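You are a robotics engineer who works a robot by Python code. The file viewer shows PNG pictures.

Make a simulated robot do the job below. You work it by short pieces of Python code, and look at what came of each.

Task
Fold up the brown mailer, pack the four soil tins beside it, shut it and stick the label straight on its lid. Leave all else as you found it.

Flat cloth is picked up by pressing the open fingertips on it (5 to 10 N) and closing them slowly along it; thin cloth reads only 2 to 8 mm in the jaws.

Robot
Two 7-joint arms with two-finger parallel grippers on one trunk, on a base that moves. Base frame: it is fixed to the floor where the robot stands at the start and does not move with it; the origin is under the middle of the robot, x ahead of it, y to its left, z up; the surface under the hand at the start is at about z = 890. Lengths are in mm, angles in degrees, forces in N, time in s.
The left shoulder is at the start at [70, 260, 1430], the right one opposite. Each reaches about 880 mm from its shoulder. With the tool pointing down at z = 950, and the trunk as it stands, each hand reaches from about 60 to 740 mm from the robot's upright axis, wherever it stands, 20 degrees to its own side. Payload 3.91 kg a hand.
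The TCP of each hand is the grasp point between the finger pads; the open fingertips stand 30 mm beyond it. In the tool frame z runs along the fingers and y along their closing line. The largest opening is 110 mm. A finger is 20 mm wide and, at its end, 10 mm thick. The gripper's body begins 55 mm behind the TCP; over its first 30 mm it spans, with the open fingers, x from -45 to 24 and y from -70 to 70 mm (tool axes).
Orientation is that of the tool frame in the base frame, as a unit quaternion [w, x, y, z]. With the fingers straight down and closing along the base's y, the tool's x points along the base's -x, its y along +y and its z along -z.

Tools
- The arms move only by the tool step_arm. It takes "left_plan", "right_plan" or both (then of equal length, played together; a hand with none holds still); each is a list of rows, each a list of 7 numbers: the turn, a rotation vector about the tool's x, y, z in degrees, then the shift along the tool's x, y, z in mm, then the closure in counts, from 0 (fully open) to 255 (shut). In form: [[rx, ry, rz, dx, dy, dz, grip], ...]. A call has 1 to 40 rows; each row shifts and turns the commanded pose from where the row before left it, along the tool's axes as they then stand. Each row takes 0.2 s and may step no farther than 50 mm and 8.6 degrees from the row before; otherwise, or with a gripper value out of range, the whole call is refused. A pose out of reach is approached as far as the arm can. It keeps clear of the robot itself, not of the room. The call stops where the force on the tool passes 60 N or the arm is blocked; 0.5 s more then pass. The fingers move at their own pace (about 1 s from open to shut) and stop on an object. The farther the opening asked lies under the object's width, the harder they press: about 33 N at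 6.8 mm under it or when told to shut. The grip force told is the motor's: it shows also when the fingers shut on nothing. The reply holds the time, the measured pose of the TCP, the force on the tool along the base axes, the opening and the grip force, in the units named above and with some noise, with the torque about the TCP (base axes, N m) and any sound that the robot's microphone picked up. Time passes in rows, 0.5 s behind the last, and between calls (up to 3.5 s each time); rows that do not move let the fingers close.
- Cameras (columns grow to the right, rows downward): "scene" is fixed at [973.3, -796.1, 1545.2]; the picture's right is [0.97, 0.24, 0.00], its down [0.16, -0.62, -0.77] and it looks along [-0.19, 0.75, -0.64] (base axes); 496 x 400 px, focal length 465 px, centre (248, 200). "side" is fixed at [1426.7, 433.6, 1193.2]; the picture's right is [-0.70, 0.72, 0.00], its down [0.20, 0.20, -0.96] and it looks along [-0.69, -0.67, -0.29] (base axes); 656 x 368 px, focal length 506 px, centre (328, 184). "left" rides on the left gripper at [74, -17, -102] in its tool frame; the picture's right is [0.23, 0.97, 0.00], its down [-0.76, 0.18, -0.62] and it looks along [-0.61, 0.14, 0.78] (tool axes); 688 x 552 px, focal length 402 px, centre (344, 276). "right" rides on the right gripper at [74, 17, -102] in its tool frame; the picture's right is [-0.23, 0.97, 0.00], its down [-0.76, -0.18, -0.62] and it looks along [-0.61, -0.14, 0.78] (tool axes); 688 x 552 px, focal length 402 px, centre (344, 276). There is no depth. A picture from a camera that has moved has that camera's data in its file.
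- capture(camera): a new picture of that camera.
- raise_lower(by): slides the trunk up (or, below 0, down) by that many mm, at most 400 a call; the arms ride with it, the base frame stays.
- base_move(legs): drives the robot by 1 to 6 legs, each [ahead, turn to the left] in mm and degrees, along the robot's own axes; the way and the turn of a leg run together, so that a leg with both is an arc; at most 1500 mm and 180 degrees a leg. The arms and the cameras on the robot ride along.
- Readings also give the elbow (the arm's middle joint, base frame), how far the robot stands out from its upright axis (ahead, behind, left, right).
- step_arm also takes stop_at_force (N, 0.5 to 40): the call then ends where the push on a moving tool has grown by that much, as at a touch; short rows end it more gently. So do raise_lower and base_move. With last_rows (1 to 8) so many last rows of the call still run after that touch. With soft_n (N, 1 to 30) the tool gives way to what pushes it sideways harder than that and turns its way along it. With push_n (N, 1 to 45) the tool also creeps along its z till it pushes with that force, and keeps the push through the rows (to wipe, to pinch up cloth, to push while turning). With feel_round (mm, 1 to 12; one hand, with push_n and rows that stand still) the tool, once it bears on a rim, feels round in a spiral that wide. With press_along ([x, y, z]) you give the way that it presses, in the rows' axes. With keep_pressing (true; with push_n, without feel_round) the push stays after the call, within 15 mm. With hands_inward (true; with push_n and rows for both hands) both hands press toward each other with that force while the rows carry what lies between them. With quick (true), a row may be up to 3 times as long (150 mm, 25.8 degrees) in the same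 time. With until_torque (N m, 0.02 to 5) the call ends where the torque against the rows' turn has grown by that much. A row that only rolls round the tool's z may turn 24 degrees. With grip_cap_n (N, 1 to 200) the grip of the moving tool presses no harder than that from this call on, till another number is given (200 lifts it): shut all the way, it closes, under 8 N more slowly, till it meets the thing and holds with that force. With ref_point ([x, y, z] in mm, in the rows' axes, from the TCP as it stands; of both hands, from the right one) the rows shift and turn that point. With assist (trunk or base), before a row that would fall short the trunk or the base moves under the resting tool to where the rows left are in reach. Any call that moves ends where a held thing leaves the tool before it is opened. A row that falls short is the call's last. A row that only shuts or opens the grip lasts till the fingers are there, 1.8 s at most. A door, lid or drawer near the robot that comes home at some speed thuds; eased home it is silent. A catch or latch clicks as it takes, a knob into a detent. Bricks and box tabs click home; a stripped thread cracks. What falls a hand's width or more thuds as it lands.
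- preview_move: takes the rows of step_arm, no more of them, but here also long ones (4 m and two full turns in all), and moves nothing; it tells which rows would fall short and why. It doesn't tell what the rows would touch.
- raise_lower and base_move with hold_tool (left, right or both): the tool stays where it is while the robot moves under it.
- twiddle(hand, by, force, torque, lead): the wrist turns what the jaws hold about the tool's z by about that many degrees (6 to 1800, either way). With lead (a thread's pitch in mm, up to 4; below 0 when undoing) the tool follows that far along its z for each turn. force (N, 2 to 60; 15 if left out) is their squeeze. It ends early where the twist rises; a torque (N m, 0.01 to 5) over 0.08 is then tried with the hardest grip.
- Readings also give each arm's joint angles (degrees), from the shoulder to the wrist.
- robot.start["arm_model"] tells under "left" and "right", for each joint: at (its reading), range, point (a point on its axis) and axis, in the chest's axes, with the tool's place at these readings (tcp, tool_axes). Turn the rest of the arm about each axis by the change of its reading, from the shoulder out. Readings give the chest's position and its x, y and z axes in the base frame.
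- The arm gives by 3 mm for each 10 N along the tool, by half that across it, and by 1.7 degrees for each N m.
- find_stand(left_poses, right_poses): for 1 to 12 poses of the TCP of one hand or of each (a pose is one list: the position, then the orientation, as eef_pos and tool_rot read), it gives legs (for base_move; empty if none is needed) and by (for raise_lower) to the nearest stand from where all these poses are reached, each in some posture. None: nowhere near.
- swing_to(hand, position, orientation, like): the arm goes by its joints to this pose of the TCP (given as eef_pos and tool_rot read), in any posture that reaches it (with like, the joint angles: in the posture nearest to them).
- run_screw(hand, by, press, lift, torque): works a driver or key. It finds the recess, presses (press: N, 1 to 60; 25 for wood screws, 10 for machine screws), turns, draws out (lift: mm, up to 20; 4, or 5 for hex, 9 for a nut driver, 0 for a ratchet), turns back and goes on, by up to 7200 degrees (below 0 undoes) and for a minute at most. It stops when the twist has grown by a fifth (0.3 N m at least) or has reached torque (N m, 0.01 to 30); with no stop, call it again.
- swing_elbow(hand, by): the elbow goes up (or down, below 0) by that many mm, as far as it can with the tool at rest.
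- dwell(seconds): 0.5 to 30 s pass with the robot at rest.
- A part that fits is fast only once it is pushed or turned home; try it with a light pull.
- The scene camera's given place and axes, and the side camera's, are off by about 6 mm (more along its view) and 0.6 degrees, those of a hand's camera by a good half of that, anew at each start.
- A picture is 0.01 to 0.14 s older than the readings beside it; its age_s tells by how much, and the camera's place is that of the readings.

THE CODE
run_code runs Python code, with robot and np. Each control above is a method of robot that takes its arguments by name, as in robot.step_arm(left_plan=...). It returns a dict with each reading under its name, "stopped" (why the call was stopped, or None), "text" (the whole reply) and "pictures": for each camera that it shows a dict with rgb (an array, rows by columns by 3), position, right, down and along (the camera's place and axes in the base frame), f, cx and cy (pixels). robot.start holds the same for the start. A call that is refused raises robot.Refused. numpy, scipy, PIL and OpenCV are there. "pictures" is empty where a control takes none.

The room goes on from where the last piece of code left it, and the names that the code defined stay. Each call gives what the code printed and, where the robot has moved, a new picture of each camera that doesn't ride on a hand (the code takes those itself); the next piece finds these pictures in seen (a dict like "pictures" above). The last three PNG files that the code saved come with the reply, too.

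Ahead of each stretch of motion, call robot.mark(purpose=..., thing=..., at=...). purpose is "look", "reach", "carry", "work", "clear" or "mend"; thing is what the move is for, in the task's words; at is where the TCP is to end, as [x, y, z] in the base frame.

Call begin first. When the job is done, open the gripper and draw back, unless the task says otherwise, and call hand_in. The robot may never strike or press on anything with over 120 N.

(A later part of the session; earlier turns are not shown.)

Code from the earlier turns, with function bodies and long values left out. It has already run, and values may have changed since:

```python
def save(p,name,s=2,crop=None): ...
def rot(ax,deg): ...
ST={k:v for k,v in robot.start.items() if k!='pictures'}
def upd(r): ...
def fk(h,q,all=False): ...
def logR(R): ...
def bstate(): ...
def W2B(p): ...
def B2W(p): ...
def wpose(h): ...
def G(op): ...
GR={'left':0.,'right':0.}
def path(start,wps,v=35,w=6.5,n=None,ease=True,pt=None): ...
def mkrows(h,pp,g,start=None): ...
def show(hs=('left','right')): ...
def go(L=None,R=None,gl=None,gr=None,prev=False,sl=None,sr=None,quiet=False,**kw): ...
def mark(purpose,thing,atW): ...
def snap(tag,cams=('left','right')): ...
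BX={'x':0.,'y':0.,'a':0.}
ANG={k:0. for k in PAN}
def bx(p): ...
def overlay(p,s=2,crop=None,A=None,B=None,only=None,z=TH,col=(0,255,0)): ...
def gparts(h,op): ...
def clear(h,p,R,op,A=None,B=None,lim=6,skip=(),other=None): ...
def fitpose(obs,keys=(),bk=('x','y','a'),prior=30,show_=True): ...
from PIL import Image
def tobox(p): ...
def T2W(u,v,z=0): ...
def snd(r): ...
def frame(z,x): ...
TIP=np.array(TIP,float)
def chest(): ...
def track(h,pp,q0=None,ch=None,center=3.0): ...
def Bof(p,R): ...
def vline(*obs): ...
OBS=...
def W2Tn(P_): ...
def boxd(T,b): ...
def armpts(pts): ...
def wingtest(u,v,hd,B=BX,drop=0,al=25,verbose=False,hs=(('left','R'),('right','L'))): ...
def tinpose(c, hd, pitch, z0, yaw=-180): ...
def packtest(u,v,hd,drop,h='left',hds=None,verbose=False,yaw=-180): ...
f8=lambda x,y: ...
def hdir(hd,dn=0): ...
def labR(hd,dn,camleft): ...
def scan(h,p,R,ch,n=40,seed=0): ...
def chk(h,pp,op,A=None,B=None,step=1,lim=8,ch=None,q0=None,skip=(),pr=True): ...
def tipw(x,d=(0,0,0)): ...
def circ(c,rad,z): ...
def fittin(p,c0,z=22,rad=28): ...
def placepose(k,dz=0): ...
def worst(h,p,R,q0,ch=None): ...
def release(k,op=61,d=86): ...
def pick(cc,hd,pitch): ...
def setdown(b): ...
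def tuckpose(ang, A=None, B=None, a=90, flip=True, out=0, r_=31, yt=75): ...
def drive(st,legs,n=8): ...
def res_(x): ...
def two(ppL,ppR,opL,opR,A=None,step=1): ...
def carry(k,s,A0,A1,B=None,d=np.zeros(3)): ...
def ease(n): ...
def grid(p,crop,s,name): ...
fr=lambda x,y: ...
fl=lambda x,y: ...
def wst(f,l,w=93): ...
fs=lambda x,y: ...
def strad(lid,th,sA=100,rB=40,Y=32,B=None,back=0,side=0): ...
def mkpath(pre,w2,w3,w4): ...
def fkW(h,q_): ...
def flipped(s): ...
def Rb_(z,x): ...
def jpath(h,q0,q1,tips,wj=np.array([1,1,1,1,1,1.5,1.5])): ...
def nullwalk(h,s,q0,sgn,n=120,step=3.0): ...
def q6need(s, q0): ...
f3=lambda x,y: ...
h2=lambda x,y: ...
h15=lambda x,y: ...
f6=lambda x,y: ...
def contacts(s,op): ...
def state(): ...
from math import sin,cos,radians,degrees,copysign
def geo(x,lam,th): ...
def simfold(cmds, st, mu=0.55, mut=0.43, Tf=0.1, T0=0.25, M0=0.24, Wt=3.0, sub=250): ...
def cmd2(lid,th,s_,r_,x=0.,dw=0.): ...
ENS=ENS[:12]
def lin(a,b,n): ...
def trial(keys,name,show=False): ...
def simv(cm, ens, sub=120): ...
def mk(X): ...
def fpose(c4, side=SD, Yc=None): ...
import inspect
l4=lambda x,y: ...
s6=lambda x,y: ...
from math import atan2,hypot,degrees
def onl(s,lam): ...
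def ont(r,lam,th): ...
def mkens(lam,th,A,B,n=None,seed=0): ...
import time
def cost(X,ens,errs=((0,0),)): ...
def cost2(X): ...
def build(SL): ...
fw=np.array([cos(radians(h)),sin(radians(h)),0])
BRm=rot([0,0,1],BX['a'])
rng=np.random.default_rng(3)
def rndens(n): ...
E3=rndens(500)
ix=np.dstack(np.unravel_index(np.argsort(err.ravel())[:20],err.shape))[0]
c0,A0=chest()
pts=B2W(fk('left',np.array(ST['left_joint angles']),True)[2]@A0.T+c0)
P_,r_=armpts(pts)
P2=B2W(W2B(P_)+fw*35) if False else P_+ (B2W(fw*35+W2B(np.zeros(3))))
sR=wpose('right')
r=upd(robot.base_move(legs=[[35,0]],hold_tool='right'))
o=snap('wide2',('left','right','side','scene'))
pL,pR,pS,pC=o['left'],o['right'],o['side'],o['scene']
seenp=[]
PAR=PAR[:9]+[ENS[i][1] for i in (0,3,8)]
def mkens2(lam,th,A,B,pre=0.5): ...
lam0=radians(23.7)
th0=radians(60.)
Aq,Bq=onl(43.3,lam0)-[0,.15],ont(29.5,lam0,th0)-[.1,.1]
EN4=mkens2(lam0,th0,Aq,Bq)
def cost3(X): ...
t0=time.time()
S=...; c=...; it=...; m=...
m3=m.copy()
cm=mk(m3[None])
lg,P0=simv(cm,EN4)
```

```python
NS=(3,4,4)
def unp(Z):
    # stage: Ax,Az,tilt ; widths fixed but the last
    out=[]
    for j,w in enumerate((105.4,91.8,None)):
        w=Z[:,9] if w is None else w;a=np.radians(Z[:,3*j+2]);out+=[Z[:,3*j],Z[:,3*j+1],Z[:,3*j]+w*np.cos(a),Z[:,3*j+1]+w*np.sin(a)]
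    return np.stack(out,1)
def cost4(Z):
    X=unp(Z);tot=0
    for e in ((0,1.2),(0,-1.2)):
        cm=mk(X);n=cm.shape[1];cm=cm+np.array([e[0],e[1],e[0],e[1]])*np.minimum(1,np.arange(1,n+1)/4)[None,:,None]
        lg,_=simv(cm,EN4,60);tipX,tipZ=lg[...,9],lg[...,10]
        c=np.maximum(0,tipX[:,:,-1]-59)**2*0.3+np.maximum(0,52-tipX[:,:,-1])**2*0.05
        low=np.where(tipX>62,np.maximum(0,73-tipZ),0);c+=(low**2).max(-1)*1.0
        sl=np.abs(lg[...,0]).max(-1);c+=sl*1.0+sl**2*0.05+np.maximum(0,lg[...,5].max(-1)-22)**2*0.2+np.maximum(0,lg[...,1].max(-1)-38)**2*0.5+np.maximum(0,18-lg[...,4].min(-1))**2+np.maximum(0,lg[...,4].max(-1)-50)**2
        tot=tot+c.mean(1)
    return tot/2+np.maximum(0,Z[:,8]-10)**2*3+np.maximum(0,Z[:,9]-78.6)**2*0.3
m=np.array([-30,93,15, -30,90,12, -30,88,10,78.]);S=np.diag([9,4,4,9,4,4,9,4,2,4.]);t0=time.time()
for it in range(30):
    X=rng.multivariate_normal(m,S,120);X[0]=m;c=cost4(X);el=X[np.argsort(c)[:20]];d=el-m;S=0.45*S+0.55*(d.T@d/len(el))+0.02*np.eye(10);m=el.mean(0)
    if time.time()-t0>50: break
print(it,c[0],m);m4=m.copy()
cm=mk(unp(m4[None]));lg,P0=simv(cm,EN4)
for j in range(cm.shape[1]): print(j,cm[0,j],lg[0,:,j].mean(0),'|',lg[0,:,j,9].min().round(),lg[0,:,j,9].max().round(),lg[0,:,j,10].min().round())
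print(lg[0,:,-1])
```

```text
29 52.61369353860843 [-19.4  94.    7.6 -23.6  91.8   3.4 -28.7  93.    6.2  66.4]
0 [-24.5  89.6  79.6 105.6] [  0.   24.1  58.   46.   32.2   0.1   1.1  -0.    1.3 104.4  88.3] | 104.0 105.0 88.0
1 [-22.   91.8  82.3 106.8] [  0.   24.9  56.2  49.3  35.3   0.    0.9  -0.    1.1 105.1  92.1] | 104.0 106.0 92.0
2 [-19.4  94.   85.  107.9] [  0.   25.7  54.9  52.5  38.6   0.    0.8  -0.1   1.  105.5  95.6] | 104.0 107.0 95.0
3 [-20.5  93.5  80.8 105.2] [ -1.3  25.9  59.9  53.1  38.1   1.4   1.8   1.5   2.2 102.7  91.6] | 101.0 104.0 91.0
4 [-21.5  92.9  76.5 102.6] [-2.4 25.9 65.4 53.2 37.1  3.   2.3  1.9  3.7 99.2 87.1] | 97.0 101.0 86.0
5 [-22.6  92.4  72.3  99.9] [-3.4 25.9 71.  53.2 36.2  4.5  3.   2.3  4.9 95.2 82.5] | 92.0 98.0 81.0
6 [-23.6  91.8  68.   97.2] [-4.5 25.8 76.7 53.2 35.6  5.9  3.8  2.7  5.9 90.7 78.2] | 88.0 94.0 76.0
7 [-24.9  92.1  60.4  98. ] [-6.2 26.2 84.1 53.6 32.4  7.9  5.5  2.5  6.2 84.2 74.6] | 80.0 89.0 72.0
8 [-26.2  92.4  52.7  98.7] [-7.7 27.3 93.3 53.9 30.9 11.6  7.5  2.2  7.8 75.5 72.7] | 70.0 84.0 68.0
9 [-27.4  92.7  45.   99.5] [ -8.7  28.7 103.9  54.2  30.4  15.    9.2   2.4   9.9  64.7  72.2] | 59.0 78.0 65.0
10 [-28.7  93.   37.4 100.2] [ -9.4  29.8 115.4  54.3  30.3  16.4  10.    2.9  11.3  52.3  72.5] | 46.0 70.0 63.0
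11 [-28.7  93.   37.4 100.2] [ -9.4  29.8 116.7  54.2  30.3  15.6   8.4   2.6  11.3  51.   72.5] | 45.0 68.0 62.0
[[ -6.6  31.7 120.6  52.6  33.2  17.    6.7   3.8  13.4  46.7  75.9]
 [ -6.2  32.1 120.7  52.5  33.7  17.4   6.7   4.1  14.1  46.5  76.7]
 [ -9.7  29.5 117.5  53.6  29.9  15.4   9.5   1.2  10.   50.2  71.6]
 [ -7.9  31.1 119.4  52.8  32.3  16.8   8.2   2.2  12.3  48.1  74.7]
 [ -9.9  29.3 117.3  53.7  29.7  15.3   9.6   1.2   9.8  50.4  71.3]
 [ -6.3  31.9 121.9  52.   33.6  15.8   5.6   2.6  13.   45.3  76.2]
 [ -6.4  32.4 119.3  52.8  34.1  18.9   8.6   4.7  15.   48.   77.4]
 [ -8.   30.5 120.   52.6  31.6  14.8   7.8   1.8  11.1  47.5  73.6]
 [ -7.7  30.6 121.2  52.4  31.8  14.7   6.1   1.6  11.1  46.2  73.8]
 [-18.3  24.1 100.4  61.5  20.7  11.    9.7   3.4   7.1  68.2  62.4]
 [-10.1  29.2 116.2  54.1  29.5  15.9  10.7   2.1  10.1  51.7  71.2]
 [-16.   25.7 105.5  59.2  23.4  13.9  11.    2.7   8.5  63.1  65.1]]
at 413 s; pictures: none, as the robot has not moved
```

```python
def rep(m):
    cm=mk(unp(m[None]));lg,P0=simv(cm,EN4)
    for j in range(cm.shape[1]): print(j,cm[0,j],lg[0,:,j].mean(0),'|',lg[0,:,j,9].min().round(),lg[0,:,j,9].max().round(),lg[0,:,j,10].min().round())
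    print(lg[0,:,-1])
m=np.array([-33,94,20, -33,90,15, -33,87.5,10,78.]);print(cost4(m[None]));S=np.diag([4,2,2,4,2,2,4,2,1,2.]);t0=time.time()
for it in range(30):
    X=rng.multivariate_normal(m,S,120);X[0]=m;c=cost4(X);el=X[np.argsort(c)[:20]];d=el-m;S=0.45*S+0.55*(d.T@d/len(el))+0.02*np.eye(10);m=el.mean(0)
    if time.time()-t0>50: break
print(it,c[0],m);m5=m.copy();rep(m5)
```

```text
[574.7]
29 52.70324253932513 [-19.9  93.8   7.8 -24.3  91.6   3.7 -29.8  92.5   6.8  67.2]
0 [-24.6  89.5  79.5 105.7] [  0.   24.1  58.   45.9  31.9   0.1   1.1  -0.    1.3 104.4  88.3] | 104.0 105.0 88.0
1 [-22.3  91.6  82.  106.9] [  0.   24.9  56.2  48.9  34.9   0.    1.   -0.    1.1 105.1  92. ] | 104.0 106.0 92.0
2 [-19.9  93.8  84.5 108.1] [  0.   25.6  55.   52.   37.9   0.    0.8  -0.1   1.  105.5  95.5] | 104.0 107.0 95.0
3 [-21.   93.2  80.2 105.5] [ -1.3  25.8  59.9  52.6  37.5   1.4   1.9   1.5   2.2 102.7  91.5] | 101.0 104.0 91.0
4 [-22.1  92.7  75.9 102.9] [-2.5 25.9 65.5 52.7 36.5  3.1  2.4  1.9  3.7 99.1 87. ] | 96.0 101.0 86.0
5 [-23.2  92.1  71.6 100.2] [-3.6 25.9 71.1 52.7 35.7  4.5  3.1  2.3  4.9 95.1 82.4] | 92.0 98.0 81.0
6 [-24.3  91.6  67.3  97.6] [-4.8 25.8 76.9 52.7 35.1  6.   3.9  2.7  6.  90.5 78.1] | 87.0 94.0 76.0
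7 [-25.7  91.8  59.7  98.3] [-6.5 26.3 84.3 53.  32.   8.1  5.6  2.6  6.5 84.1 74.6] | 80.0 89.0 72.0
8 [-27.1  92.   52.1  99. ] [-8.1 27.3 93.3 53.4 30.4 11.9  7.6  2.4  8.2 75.4 72.7] | 70.0 84.0 68.0
9 [-28.4  92.2  44.5  99.7] [ -9.1  28.7 103.7  53.6  30.   15.4   9.3   2.7  10.4  64.8  72.2] | 59.0 78.0 65.0
10 [-29.8  92.5  36.9 100.4] [ -9.9  29.8 115.2  53.6  29.9  17.1  10.3   3.2  12.   52.6  72.6] | 46.0 70.0 63.0
11 [-29.8  92.5  36.9 100.4] [ -9.8  29.9 116.5  53.5  29.9  16.2   8.5   2.9  12.   51.1  72.5] | 46.0 68.0 62.0
[[ -7.1  31.8 120.3  52.1  32.8  17.6   6.7   4.2  14.2  47.   76. ]
 [ -6.6  32.2 120.5  51.9  33.4  18.    6.8   4.5  14.9  46.8  76.8]
 [-10.3  29.4 117.1  53.1  29.4  16.1   9.7   1.5  10.7  50.7  71.5]
 [ -8.4  31.1 119.   52.3  31.8  17.4   8.3   2.5  13.1  48.5  74.7]
 [-10.5  29.3 116.9  53.1  29.2  15.9   9.8   1.5  10.5  50.8  71.2]
 [ -6.8  31.9 121.6  51.4  33.2  16.5   5.7   2.9  13.8  45.6  76.3]
 [ -6.8  32.5 119.   52.2  33.7  19.4   8.7   5.2  15.8  48.3  77.5]
 [ -8.6  30.5 119.6  52.1  31.1  15.5   8.    2.1  11.8  47.9  73.5]
 [ -8.2  30.6 120.8  51.9  31.4  15.4   6.2   1.8  11.8  46.5  73.8]
 [-18.4  24.1 101.   60.3  20.4  11.6  10.1   3.4   7.5  67.6  62.4]
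 [-10.6  29.2 115.8  53.5  29.   16.5  10.9   2.4  10.7  52.   71.2]
 [-16.   25.9 106.4  57.9  23.2  14.3  11.3   2.6   8.8  62.   65.2]]
at 413 s; pictures: none, as the robot has not moved
```

```python
sR=wpose('right');A_,B_=contacts(sR,ST['right_gripper_width']);a_,b_=tobox(A_),tobox(B_);print(a_,b_)
kY=(b_[1]-a_[1])/(b_[0]-a_[0]);aY0=a_.copy()
def fpose2(c4,side=-18):
    a=bx([c4[0],aY0[1]+kY*(c4[0]-aY0[0]),c4[1]]);b=bx([c4[2],aY0[1]+kY*(c4[2]-aY0[0]),c4[3]]);w=np.linalg.norm(b-a);y=(b-a)/w
    x=np.cross(y,[0,0,-1.]);x/=np.linalg.norm(x)
    if x@BRm[:,1]<0: x=-x
    R=np.column_stack([x,y,np.cross(x,y)])@rot([0,1,0],side);return ((a+b)/2-R@np.array([9.5,0,29.5]),R),w
cur=np.array([a_[0],a_[2],b_[0],b_[2]]);p0c,w0c=fpose2(cur);print(p0c[0]-sR[0],np.degrees(logR(sR[1].T@p0c[1])),w0c)
K_=unp(m5[None])[0].reshape(3,4);OFF=np.array([0,.5,0,.5]);K_=K_+OFF
seq=[cur+(K_[0]-cur)*(i+1)/3 for i in range(3)];gs=[GR['right']]*3
def steps(c0,c1,n,upto=None):
    sq=[];g=[]
    for i in range(upto or n):
        ce=c0+(c1-c0)*(i+1)/n
        sq+=[c0+(c1-c0)*(i+.4)/n,ce];g+=[G(fpose2(ce)[1])]*2
    return sq,g
a1,g1=steps(K_[0],K_[1],4);a2,g2=steps(K_[1],K_[2],7,3)
seq+=a1+a2;gs+=g1+g2;pp=[fpose2(c)[0] for c in seq]
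print(np.array(mkrows('right',pp,gs)))
tr=track('right',pp);print([t[0].round() for t in tr[::4]])
r=robot.preview_move(right_plan=mkrows('right',pp,gs));print(r['text'])
if 'every row' in r['text']:
    mark('work','brown mailer',pp[-1][0])
    r=go(None,pp,gr=gs,stop_at_force=25);print(snd(r))
    o=snap('sq1',('left','right','side','scene'));pL,pR,pS,pC=o['left'],o['right'],o['side'],o['scene'];state()
    grid(pL,(400,160,688,440),4,'a.png');save(pR,'b.png',1.5);grid(pS,(240,80,420,220),6,'c.png')
```

```text
[-27.2  36.1  88.3] [ 76.9  32.5 106.3]
[-0.  -0.1 -0. ] [-0.  -0.2 -0. ] 105.70000000000003
[[ 0.6 -0.2 -0.2 -0.2  3.  -0.9 10.2]
 [ 0.6 -0.  -0.2 -0.3  3.  -0.9 10.2]
 [ 0.6  0.  -0.2 -0.3  3.  -1.  10.2]
 [ 0.3 -0.  -0.1  0.1 -1.   0.5 18.5]
 [ 0.5  0.  -0.2  0.2 -1.4  0.7 18.5]
 [ 0.4 -0.  -0.1  0.2 -0.9  0.5 26.4]
 [ 0.6  0.  -0.2  0.2 -1.4  0.7 26.4]
 [ 0.4  0.  -0.1  0.2 -0.9  0.5 34.3]
 [ 0.6 -0.  -0.2  0.2 -1.4  0.8 34.3]
 [ 0.4 -0.  -0.1  0.2 -0.9  0.5 42.1]
 [ 0.7  0.  -0.2  0.3 -1.3  0.8 42.1]
 [-0.1  0.   0.  -0.1 -1.1 -0.2 50.2]
 [-0.2 -0.   0.1 -0.1 -1.6 -0.2 50.2]
 [-0.1 -0.   0.  -0.1 -1.1 -0.2 58.4]
 [-0.2  0.   0.1 -0.1 -1.6 -0.3 58.4]
 [-0.1 -0.   0.  -0.1 -1.1 -0.2 66.6]
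 [-0.2 -0.   0.1 -0.1 -1.7 -0.3 66.6]]
[array([  51.,  -19.,    2.,   53.,   17., -112.,  -95.]), array([  49.,  -19.,    0.,   58.,   17., -112.,  -95.]), array([  48.,  -19.,    0.,   58.,   17., -110.,  -95.]), array([  49.,  -19.,    1.,   57.,   17., -109.,  -95.]), array([  50.,  -19.,    3.,   54.,   14., -108.,  -94.])]
every row is in reach
rows 17 t 416.5 stopped: None {"right joints allow a turn about the tool's z of": [320.0, -10.0], 'stops so far': '1, the hardest at 104 N'}
left tcp [ 40.4 241.3 127.9] tip [ 68.2 234.1 119.1] z [0.92, -0.24, -0.29] x [0.29, -0.04, 0.96] F [-0.4 -0.5 -0.6] op 13.3 0.0 q [78, 23, -121, 109, -35, -95, -22]
right tcp [ 16.9  16.  130.7] tip [ 17.7  25.6 102.3] z [0.03, 0.32, -0.95] x [-0.34, -0.89, -0.31] F [-2.2 -0.1  5. ] op 82.1 1.2 q [52, -19, -1, 53, 25, -109, -102]
[]
None
A s 49.0 Y 36.0 off -7.2 B r 14.9 Y 33.4 off 13.6 [-25.3  36.   96.4] [ 56.4  33.4 103.3]
tip [102.7   0.   86.9] wall top [67.6 50.  67.3] tool z [ 0.1 -0.3 -0.9] y [ 1.  -0.   0.1] F [2.1 0.7 5. ]
at 417 s; pictures: scene, side, a.png, b.png, c.png
```

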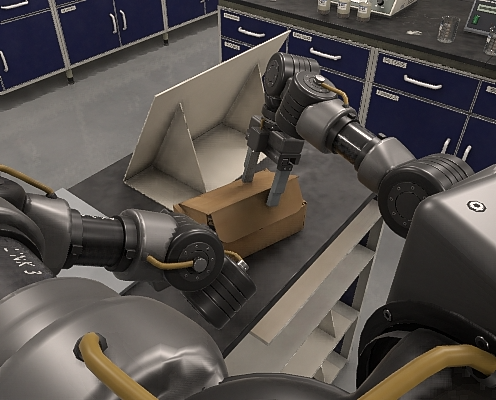

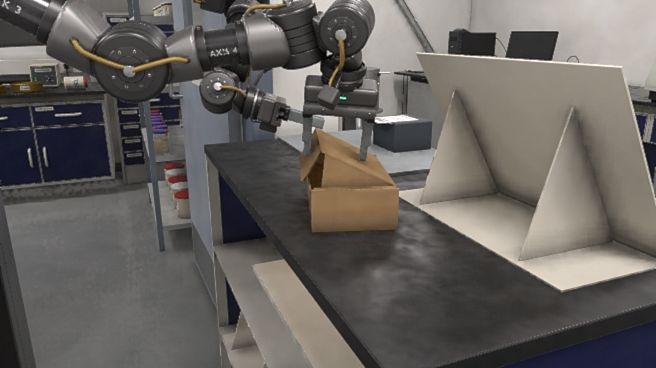

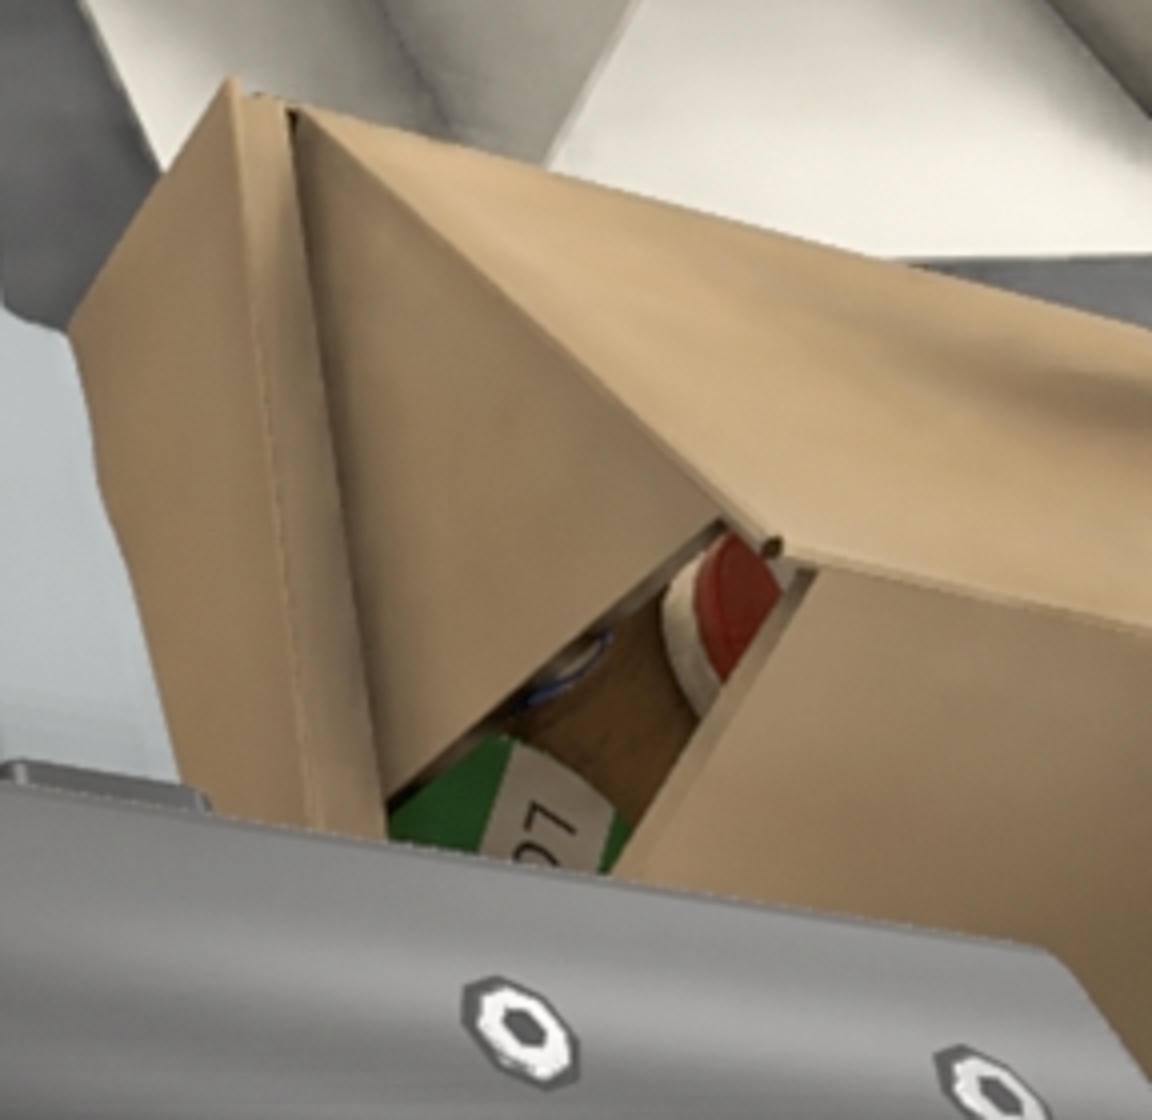

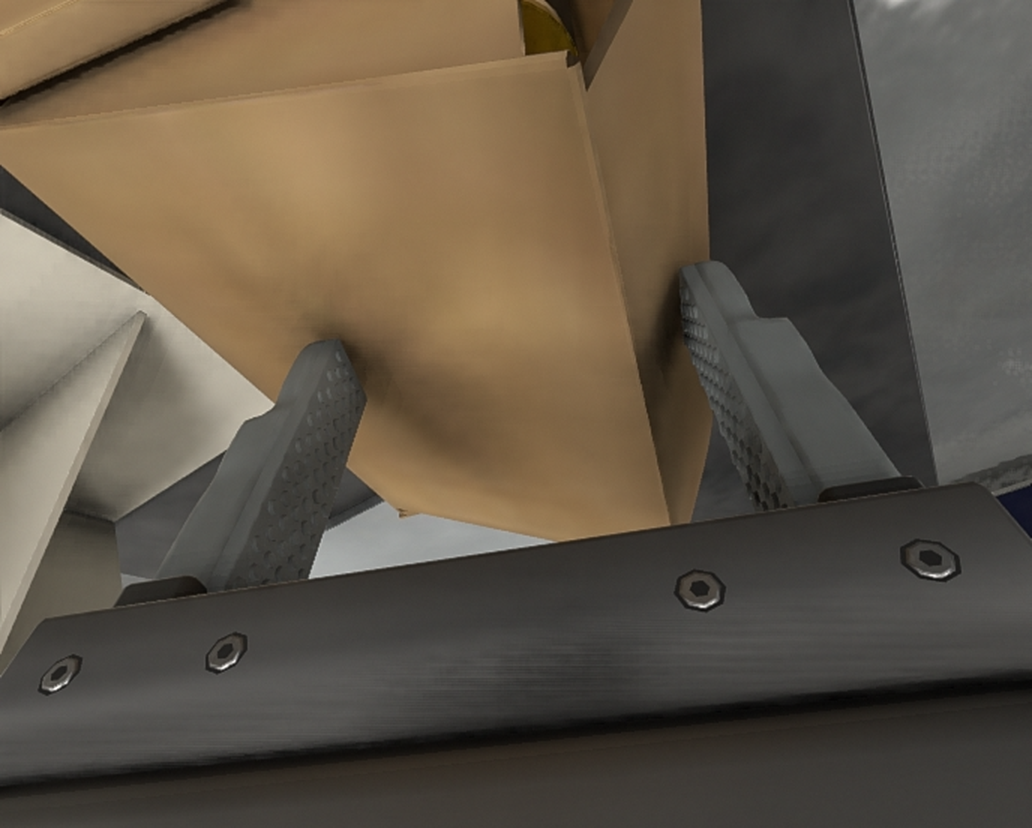

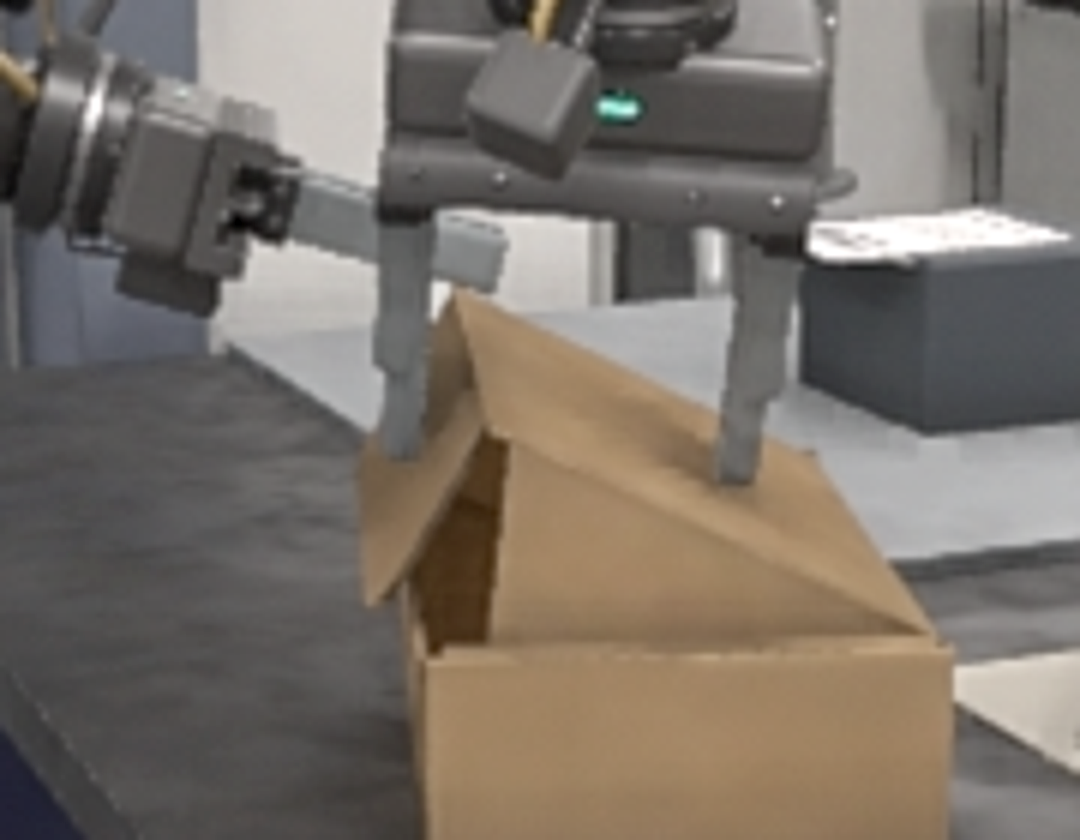

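```python
l4b=lambda x,y:np.array([400+x/4,160+y/4])
obs=[(pL,'oR',(-67.5,-175.5,0),l4b(232,80)),(pL,'lid',(-264,-96.5,1.35),l4b(770,547)),(pL,'tuck',(-264,-92,0),l4b(818,572)),
(pR,'lid',(-264,96.5,1.35),h15(569,57)),(pR,'tuck',(-264,92,0),h15(586,90)),
(pS,'oL',(67.5,175.5,0),f6(428,657)),(pS,'oL',(-67.5,175.5,0),f6(952,650)),(pS,'lid',(-264,96.5,0),f6(487,425)),(pS,'tuck',(-326,74,0),f6(364,600)),(pS,'lid',(-264,-96.5,0),f6(455,290))]
BX_old=dict(BX);ANG['tuck']=85
fitpose(obs,keys=('lid','tuck'),bk=('x','y','a','z'))
print('slide',(rot([0,0,1],BX_old['a']).T@np.array([BX['x']-BX_old['x'],BX['y']-BX_old['y'],0])).round(1),BX['a']-BX_old['a'])
BRm=rot([0,0,1],BX['a']);state();print(tobox(T2W(664,150)), 'cmd',seq[-1])
Image.fromarray(overlay(pC,6,crop=(150,140,330,290),only=['lid','tuck','F','oR'],z=0)).save('a.png')
Image.fromarray(overlay(pR,1.5,only=['lid','tuck'],z=0)).save('b.png')
Image.fromarray(overlay(pS,8,crop=(280,110,420,240),only=['lid','tuck','F','oL'],z=0)).save('c.png')
```

```text
pose {'x': 49.4, 'y': 42.8, 'a': 164.0, 'z': -1.6, 'lid': 65.1, 'tuck': 83.1}
res [3.4 0.8 0.5 1.3 1.5 0.7 1.  1.5 1.6 2.1]
slide [-10.1  -0.3   0. ] 1.2612616993548897
A s 59.0 Y 36.6 off -2.0 B r 25.7 Y 32.2 off -1.9 [-14.4  36.6  96.4] [ 67.3  32.2 103.3]
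tip [84.9  0.  71.5] wall top [67.6 50.  67.2] tool z [ 0.1 -0.3 -0.9] y [ 1.  -0.1  0.1] F [2.1 0.7 5. ]
[-90.9 -83.2   0. ] cmd [-26.7  92.5  54.3  99.3]
at 417 s; pictures: a.png, b.png, c.png
```

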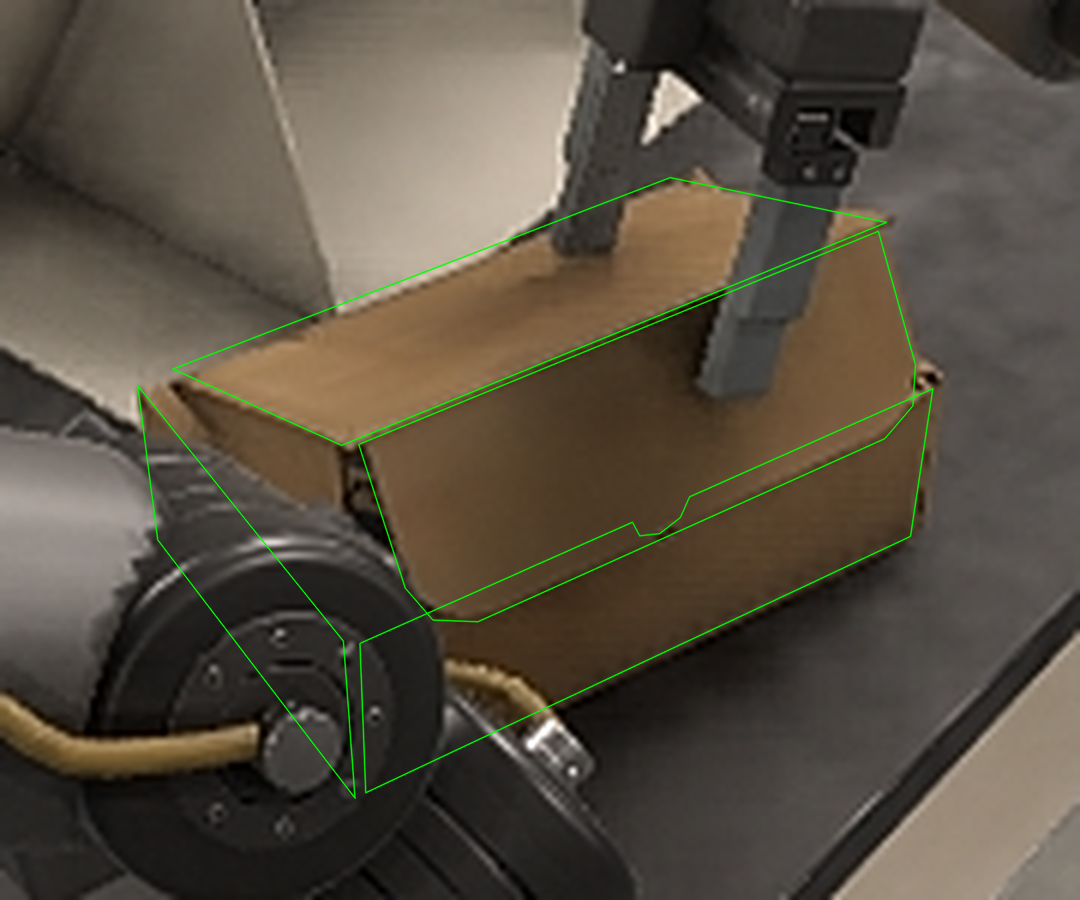

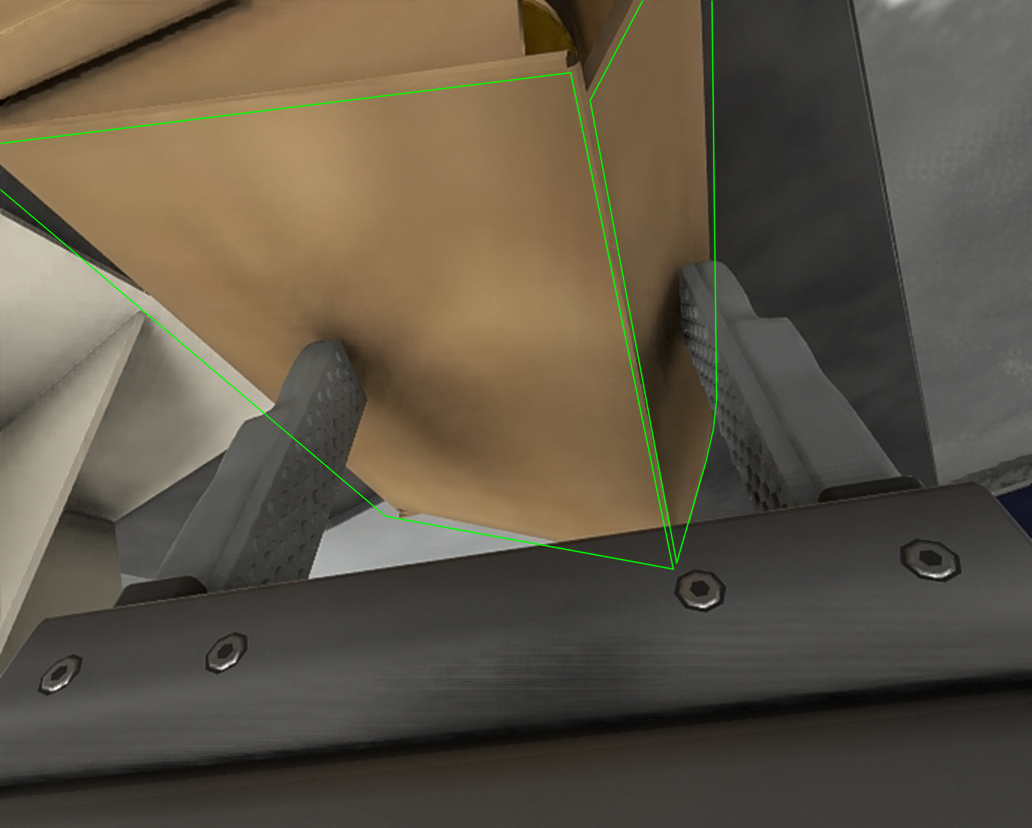

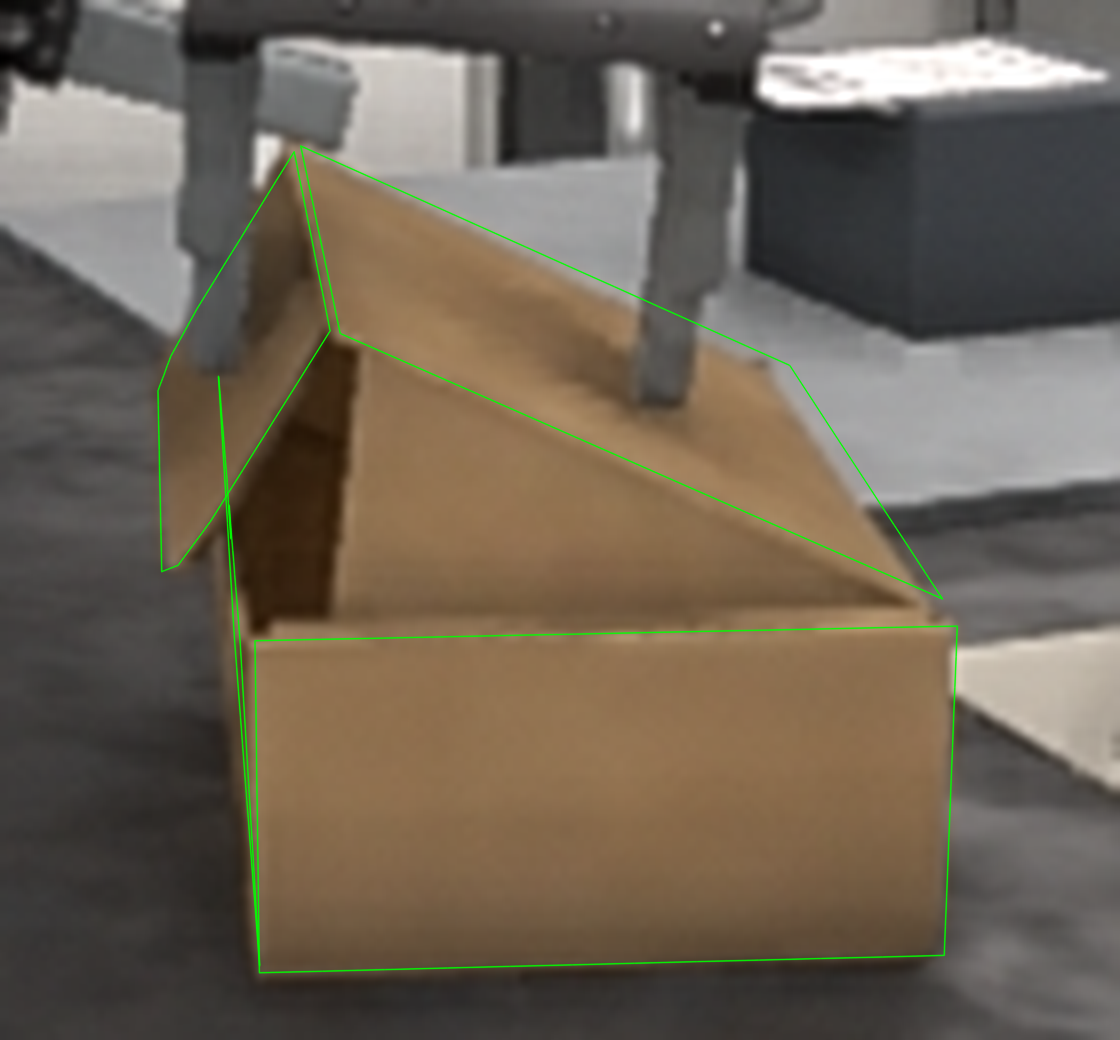

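```python
rng=np.random.default_rng(5)
def rnd2(n):
    out=[]
    for i in range(n):
        p=dict(mu=rng.uniform(.15,1.1),mut=rng.uniform(.2,.5),Tf=rng.uniform(0,.1),T0=rng.uniform(.1,.35),M0=rng.uniform(.12,.4),Wt=rng.uniform(1.8,3.2));out.append((0,p,EN4[0][2]))
    return out
E5=rnd2(1200)
var=[]
for ex,ez in ((1.2,1.2),(1.2,2.2),(.5,1.7),(2,1.7)):
    rows=[np.array(c)+np.array([ex,ez,ex,ez])*min(1,(i+1)/2) for i,c in enumerate(seq)];var.append(rows+[rows[-1]])
lg,_=simv(np.array(var),E5,70)
f=lg[:,:,-1];err=((f[...,0]+10.9)/1.2)**2+((f[...,1]-25.2)/.8)**2+((f[...,2]-83.1)/2.)**2+((f[...,7]-2.1)/.7)**2+((f[...,8]-5.0)/.8)**2
ix=np.dstack(np.unravel_index(np.argsort(err.ravel())[:16],err.shape))[0]
for a,b in ix: print(err[a,b].round(1),a,{k:round(v,2) for k,v in E5[b][1].items()},f[a,b])
print(ST['right_ft_force'],[ (k,ST[k]) for k in ST if 'torque' in k or 'grip' in k])
```

```text
0.6 0 {'mu': 0.47, 'mut': 0.3, 'Tf': 0.07, 'T0': 0.21, 'M0': 0.3, 'Wt': 2.86} [-10.4  25.5  82.2  57.2  28.5   5.5   6.1   2.4   4.9  86.   73.8]
0.7 0 {'mu': 0.37, 'mut': 0.3, 'Tf': 0.08, 'T0': 0.23, 'M0': 0.26, 'Wt': 2.13} [-10.2  25.6  83.   57.1  28.5   5.1   5.4   2.2   5.2  85.3  73.6]
0.7 0 {'mu': 0.44, 'mut': 0.26, 'Tf': 0.04, 'T0': 0.23, 'M0': 0.29, 'Wt': 2.36} [-10.4  25.7  82.7  57.1  28.8   5.7   5.9   2.    5.3  85.5  74. ]
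0.8 2 {'mu': 0.27, 'mut': 0.26, 'Tf': 0.09, 'T0': 0.25, 'M0': 0.22, 'Wt': 2.72} [-11.   25.9  83.3  57.4  28.7   4.3   4.6   2.    4.9  85.   74.1]
1.0 0 {'mu': 0.88, 'mut': 0.39, 'Tf': 0.03, 'T0': 0.1, 'M0': 0.36, 'Wt': 2.81} [-10.6  25.8  82.1  56.9  29.4   8.7   7.2   2.    4.9  86.1  74.7]
1.1 0 {'mu': 0.87, 'mut': 0.42, 'Tf': 0.06, 'T0': 0.13, 'M0': 0.32, 'Wt': 2.01} [-10.4  25.8  82.6  56.8  29.3   8.2   6.6   1.8   4.7  85.7  74.3]
1.1 0 {'mu': 0.5, 'mut': 0.33, 'Tf': 0.04, 'T0': 0.21, 'M0': 0.33, 'Wt': 2.24} [-10.7  25.5  81.5  57.4  28.6   5.8   6.5   2.5   5.1  86.7  74.1]
1.1 0 {'mu': 0.47, 'mut': 0.28, 'Tf': 0.07, 'T0': 0.17, 'M0': 0.23, 'Wt': 2.53} [-10.4  25.3  82.7  57.   28.    4.7   4.9   1.9   4.3  85.6  72.8]
1.2 0 {'mu': 0.73, 'mut': 0.38, 'Tf': 0.08, 'T0': 0.19, 'M0': 0.39, 'Wt': 1.87} [-10.6  25.6  81.5  57.   29.1   7.6   7.7   2.1   4.6  86.6  74.5]
1.2 2 {'mu': 0.37, 'mut': 0.3, 'Tf': 0.08, 'T0': 0.23, 'M0': 0.26, 'Wt': 2.13} [-11.6  25.7  81.7  57.8  28.7   4.7   5.2   2.1   5.   86.5  74.6]
1.3 2 {'mu': 0.28, 'mut': 0.36, 'Tf': 0.09, 'T0': 0.23, 'M0': 0.23, 'Wt': 2.62} [-10.8  25.7  83.2  57.3  28.5   3.7   4.8   2.6   4.5  85.2  73.8]
1.3 2 {'mu': 0.44, 'mut': 0.26, 'Tf': 0.04, 'T0': 0.23, 'M0': 0.29, 'Wt': 2.36} [-11.5  25.9  81.9  57.7  29.    5.4   5.7   2.    5.1  86.3  74.9]
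1.4 1 {'mu': 0.27, 'mut': 0.26, 'Tf': 0.09, 'T0': 0.25, 'M0': 0.22, 'Wt': 2.72} [-10.9  26.   82.2  58.1  28.9   4.    4.4   2.    4.7  86.   75.1]
1.4 3 {'mu': 0.37, 'mut': 0.3, 'Tf': 0.08, 'T0': 0.23, 'M0': 0.26, 'Wt': 2.13} [-10.   25.7  81.9  57.8  28.8   4.8   5.2   2.1   5.   86.3  74.6]
1.4 2 {'mu': 0.48, 'mut': 0.39, 'Tf': 0.05, 'T0': 0.21, 'M0': 0.29, 'Wt': 1.86} [-10.9  25.8  82.8  57.2  28.9   5.    5.8   2.5   4.5  85.5  74.3]
1.6 0 {'mu': 0.42, 'mut': 0.26, 'Tf': 0.08, 'T0': 0.21, 'M0': 0.29, 'Wt': 2.82} [-11.2  25.3  80.8  57.9  28.3   5.3   5.7   2.2   5.3  87.3  74.1]
[2.0, -0.9, 5.0] [('left_wrist_torque', [0.0, 0.0, 0.01]), ('left_gripper_width', 13.3), ('left_gripper_force', 0.0), ('right_wrist_torque', [0.03, 0.04, -0.05]), ('right_gripper_width', 82.1), ('right_gripper_force', 1.2)]
at 417 s; pictures: none, as the robot has not moved
```

```python
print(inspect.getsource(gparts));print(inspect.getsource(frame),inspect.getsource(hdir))
sL=wpose('left');print(tobox(sL[0]+sL[1]@TIP),(BRm.T@sL[1]).round(2))
def pinpose(X,Y,Z,pitch,yaw=0,op=0,cam=-1):
    z=BRm@rot([0,0,1],-yaw)@np.array([-cos(radians(pitch)),0,-sin(radians(pitch))]);x=BRm@rot([0,0,1],-yaw)@np.array([0,cam,0.]);R=np.column_stack([x,np.cross(z,x),z])
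    sg=-np.sign(R[2,1]);c=np.array([0,sg*(op/2+9.),29.5])
    return (bx([X,Y,Z])-R@c,R)
for pitch,X,yaw in ((35,20,0),(42,20,0),(42,30,6)):
    pP=pinpose(X,-111.5,70,pitch,yaw,13);up=(pP[0]+[0,0,5],pP[1]);mid=(pP[0]+BRm@[10,-22,28],pP[1])
    ppL=path(sL,[mid,up],v=20,w=7.5,pt=TIP)
    print(pitch,X,yaw,len(ppL));chk('left',ppL,13,step=3);print(clear('left',*up,13,lim=10));two(ppL,[wpose('right')],13,82,step=3)
```

```text
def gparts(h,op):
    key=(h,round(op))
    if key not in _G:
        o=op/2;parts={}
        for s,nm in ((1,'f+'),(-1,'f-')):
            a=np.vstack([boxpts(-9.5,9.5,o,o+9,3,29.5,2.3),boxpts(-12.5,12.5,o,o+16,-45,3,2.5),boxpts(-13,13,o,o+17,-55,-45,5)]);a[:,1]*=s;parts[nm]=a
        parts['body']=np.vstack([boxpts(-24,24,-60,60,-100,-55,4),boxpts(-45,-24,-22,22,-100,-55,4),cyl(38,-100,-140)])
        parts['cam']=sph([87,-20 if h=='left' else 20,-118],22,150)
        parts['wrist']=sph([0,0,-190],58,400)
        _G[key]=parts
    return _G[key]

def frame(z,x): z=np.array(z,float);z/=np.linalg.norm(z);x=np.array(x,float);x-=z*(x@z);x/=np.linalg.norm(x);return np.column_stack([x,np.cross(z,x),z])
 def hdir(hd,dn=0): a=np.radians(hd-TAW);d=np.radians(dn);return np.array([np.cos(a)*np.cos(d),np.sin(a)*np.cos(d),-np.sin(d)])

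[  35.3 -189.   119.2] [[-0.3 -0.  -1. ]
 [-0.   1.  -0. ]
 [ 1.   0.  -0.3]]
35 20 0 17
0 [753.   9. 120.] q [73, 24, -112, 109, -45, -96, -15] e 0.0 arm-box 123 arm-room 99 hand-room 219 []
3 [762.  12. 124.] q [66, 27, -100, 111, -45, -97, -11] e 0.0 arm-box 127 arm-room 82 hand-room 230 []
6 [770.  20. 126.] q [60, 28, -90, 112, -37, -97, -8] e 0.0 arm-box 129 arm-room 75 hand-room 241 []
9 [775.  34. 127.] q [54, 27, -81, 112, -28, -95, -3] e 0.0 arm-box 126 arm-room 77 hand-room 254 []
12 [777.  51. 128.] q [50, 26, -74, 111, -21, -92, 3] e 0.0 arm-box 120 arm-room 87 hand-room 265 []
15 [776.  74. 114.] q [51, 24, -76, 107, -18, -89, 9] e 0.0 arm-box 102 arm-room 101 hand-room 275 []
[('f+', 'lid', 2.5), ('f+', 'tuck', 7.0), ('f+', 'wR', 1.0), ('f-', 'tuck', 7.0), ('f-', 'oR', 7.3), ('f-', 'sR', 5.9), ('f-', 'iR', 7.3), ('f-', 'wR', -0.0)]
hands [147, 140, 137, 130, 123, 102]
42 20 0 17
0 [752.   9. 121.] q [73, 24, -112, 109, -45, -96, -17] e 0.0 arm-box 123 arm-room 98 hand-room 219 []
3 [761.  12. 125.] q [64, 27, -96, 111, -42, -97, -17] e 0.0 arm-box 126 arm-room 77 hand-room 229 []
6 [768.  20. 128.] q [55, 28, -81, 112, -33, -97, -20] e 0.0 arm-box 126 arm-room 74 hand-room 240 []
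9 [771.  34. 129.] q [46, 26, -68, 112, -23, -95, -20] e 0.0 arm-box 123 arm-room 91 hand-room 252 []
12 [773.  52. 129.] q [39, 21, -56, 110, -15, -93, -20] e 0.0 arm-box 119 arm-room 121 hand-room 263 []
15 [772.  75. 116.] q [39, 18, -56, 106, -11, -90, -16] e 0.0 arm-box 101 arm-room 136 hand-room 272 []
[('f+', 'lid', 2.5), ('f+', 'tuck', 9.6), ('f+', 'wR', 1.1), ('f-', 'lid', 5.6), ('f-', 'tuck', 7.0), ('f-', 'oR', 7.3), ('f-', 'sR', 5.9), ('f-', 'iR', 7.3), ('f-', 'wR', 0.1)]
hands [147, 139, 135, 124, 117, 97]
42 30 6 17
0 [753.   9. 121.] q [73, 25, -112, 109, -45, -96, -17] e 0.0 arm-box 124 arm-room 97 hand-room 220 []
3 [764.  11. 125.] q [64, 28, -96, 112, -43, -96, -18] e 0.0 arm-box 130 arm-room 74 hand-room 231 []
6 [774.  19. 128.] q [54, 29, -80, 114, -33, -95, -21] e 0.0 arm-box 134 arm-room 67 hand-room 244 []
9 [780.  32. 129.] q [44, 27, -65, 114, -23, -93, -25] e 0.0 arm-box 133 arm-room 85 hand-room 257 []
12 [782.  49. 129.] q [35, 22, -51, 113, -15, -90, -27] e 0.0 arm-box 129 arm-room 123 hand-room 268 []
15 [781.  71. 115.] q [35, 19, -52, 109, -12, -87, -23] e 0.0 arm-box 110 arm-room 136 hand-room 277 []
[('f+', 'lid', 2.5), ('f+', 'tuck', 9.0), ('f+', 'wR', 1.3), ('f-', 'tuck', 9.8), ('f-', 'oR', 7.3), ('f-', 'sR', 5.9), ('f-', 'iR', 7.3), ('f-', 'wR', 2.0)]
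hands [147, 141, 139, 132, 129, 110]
at 417 s; pictures: none, as the robot has not moved
```

```python
pP=pinpose(22,-112.8,70,42,8,0);mid=(pP[0]+BRm@[3,-12,20],pP[1])
ppL=path(sL,[mid],v=20,w=7.5,pt=TIP);chk('left',ppL,6,step=3);print(clear('left',pP[0]+[0,0,1],pP[1],0,lim=8))
r=robot.preview_move(left_plan=mkrows('left',ppL,255));print(r['text'])
if 'every row' in r['text']:
    mark('reach','brown mailer',pP[0])
    r=go(ppL,None,gl=255);state()
    o=snap('pin0',('left','right','side'));pL,pR,pS=o['left'],o['right'],o['side']
    Image.fromarray(overlay(pL,2,only=['lid','tuck','F','oR','sR','wR'],z=0)).save('a.png');grid(pS,(240,80,420,220),6,'c.png')
    s_=wpose('left');print(tobox(s_[0]-mid[0]+bx([0,0,0])),np.degrees(logR(mid[1].T@s_[1])))
```

```text
0 [751.  12. 119.] q [74, 24, -112, 109, -44, -95, -16] e 0.0 arm-box 120 arm-room 100 hand-room 221 []
3 [756.  24. 119.] q [65, 26, -97, 109, -43, -93, -15] e 0.0 arm-box 115 arm-room 84 hand-room 231 []
6 [762.  38. 118.] q [55, 27, -79, 109, -35, -90, -17] e 0.0 arm-box 111 arm-room 78 hand-room 243 []
9 [768.  52. 117.] q [43, 25, -62, 109, -28, -88, -19] e 0.0 arm-box 110 arm-room 97 hand-room 257 []
12 [773.  63. 117.] q [35, 20, -48, 109, -24, -85, -20] e 0.0 arm-box 110 arm-room 131 hand-room 268 []
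[('f+', 'lid', 5.0), ('f+', 'wR', 2.8), ('f-', 'oR', 3.3), ('f-', 'sR', 1.9), ('f-', 'iR', 3.3), ('f-', 'wR', 3.8)]
every row is in reach
rows 14 t 420.5 stopped: None {"left joints allow a turn about the tool's z of": [210.0, -290.0], 'stops so far': '1, the hardest at 104 N'}
left tcp [ 25.7 183.9 137.1] tip [ 46.1 174.7 117. ] z [0.68, -0.31, -0.67] x [0.41, 0.91, -0.0] F [ 1.1 -0.1  0.8] op 0.4 1.7 q [32, 19, -48, 110, -8, -85, -32]
right tcp [ 16.8  15.9 130.6] tip [ 17.6  25.6 102.2] z [0.03, 0.32, -0.95] x [-0.34, -0.89, -0.31] F [-2.4  0.8  4.5] op 82.2 1.9 q [51, -19, -1, 53, 25, -109, -102]
A s 58.9 Y 36.6 off -1.9 B r 25.8 Y 32.2 off -2.0 [-14.4  36.6  96.3] [ 67.4  32.2 103.2]
tip [84.9  0.  71.5] wall top [67.6 50.  67.2] tool z [ 0.1 -0.3 -0.9] y [ 1.  -0.1  0.1] F [ 2.5 -0.1  4.5]
[21.  -2.1 20.7] [-0.1 -0.2  0.1]
at 420 s; pictures: scene, side, a.png, c.png
```

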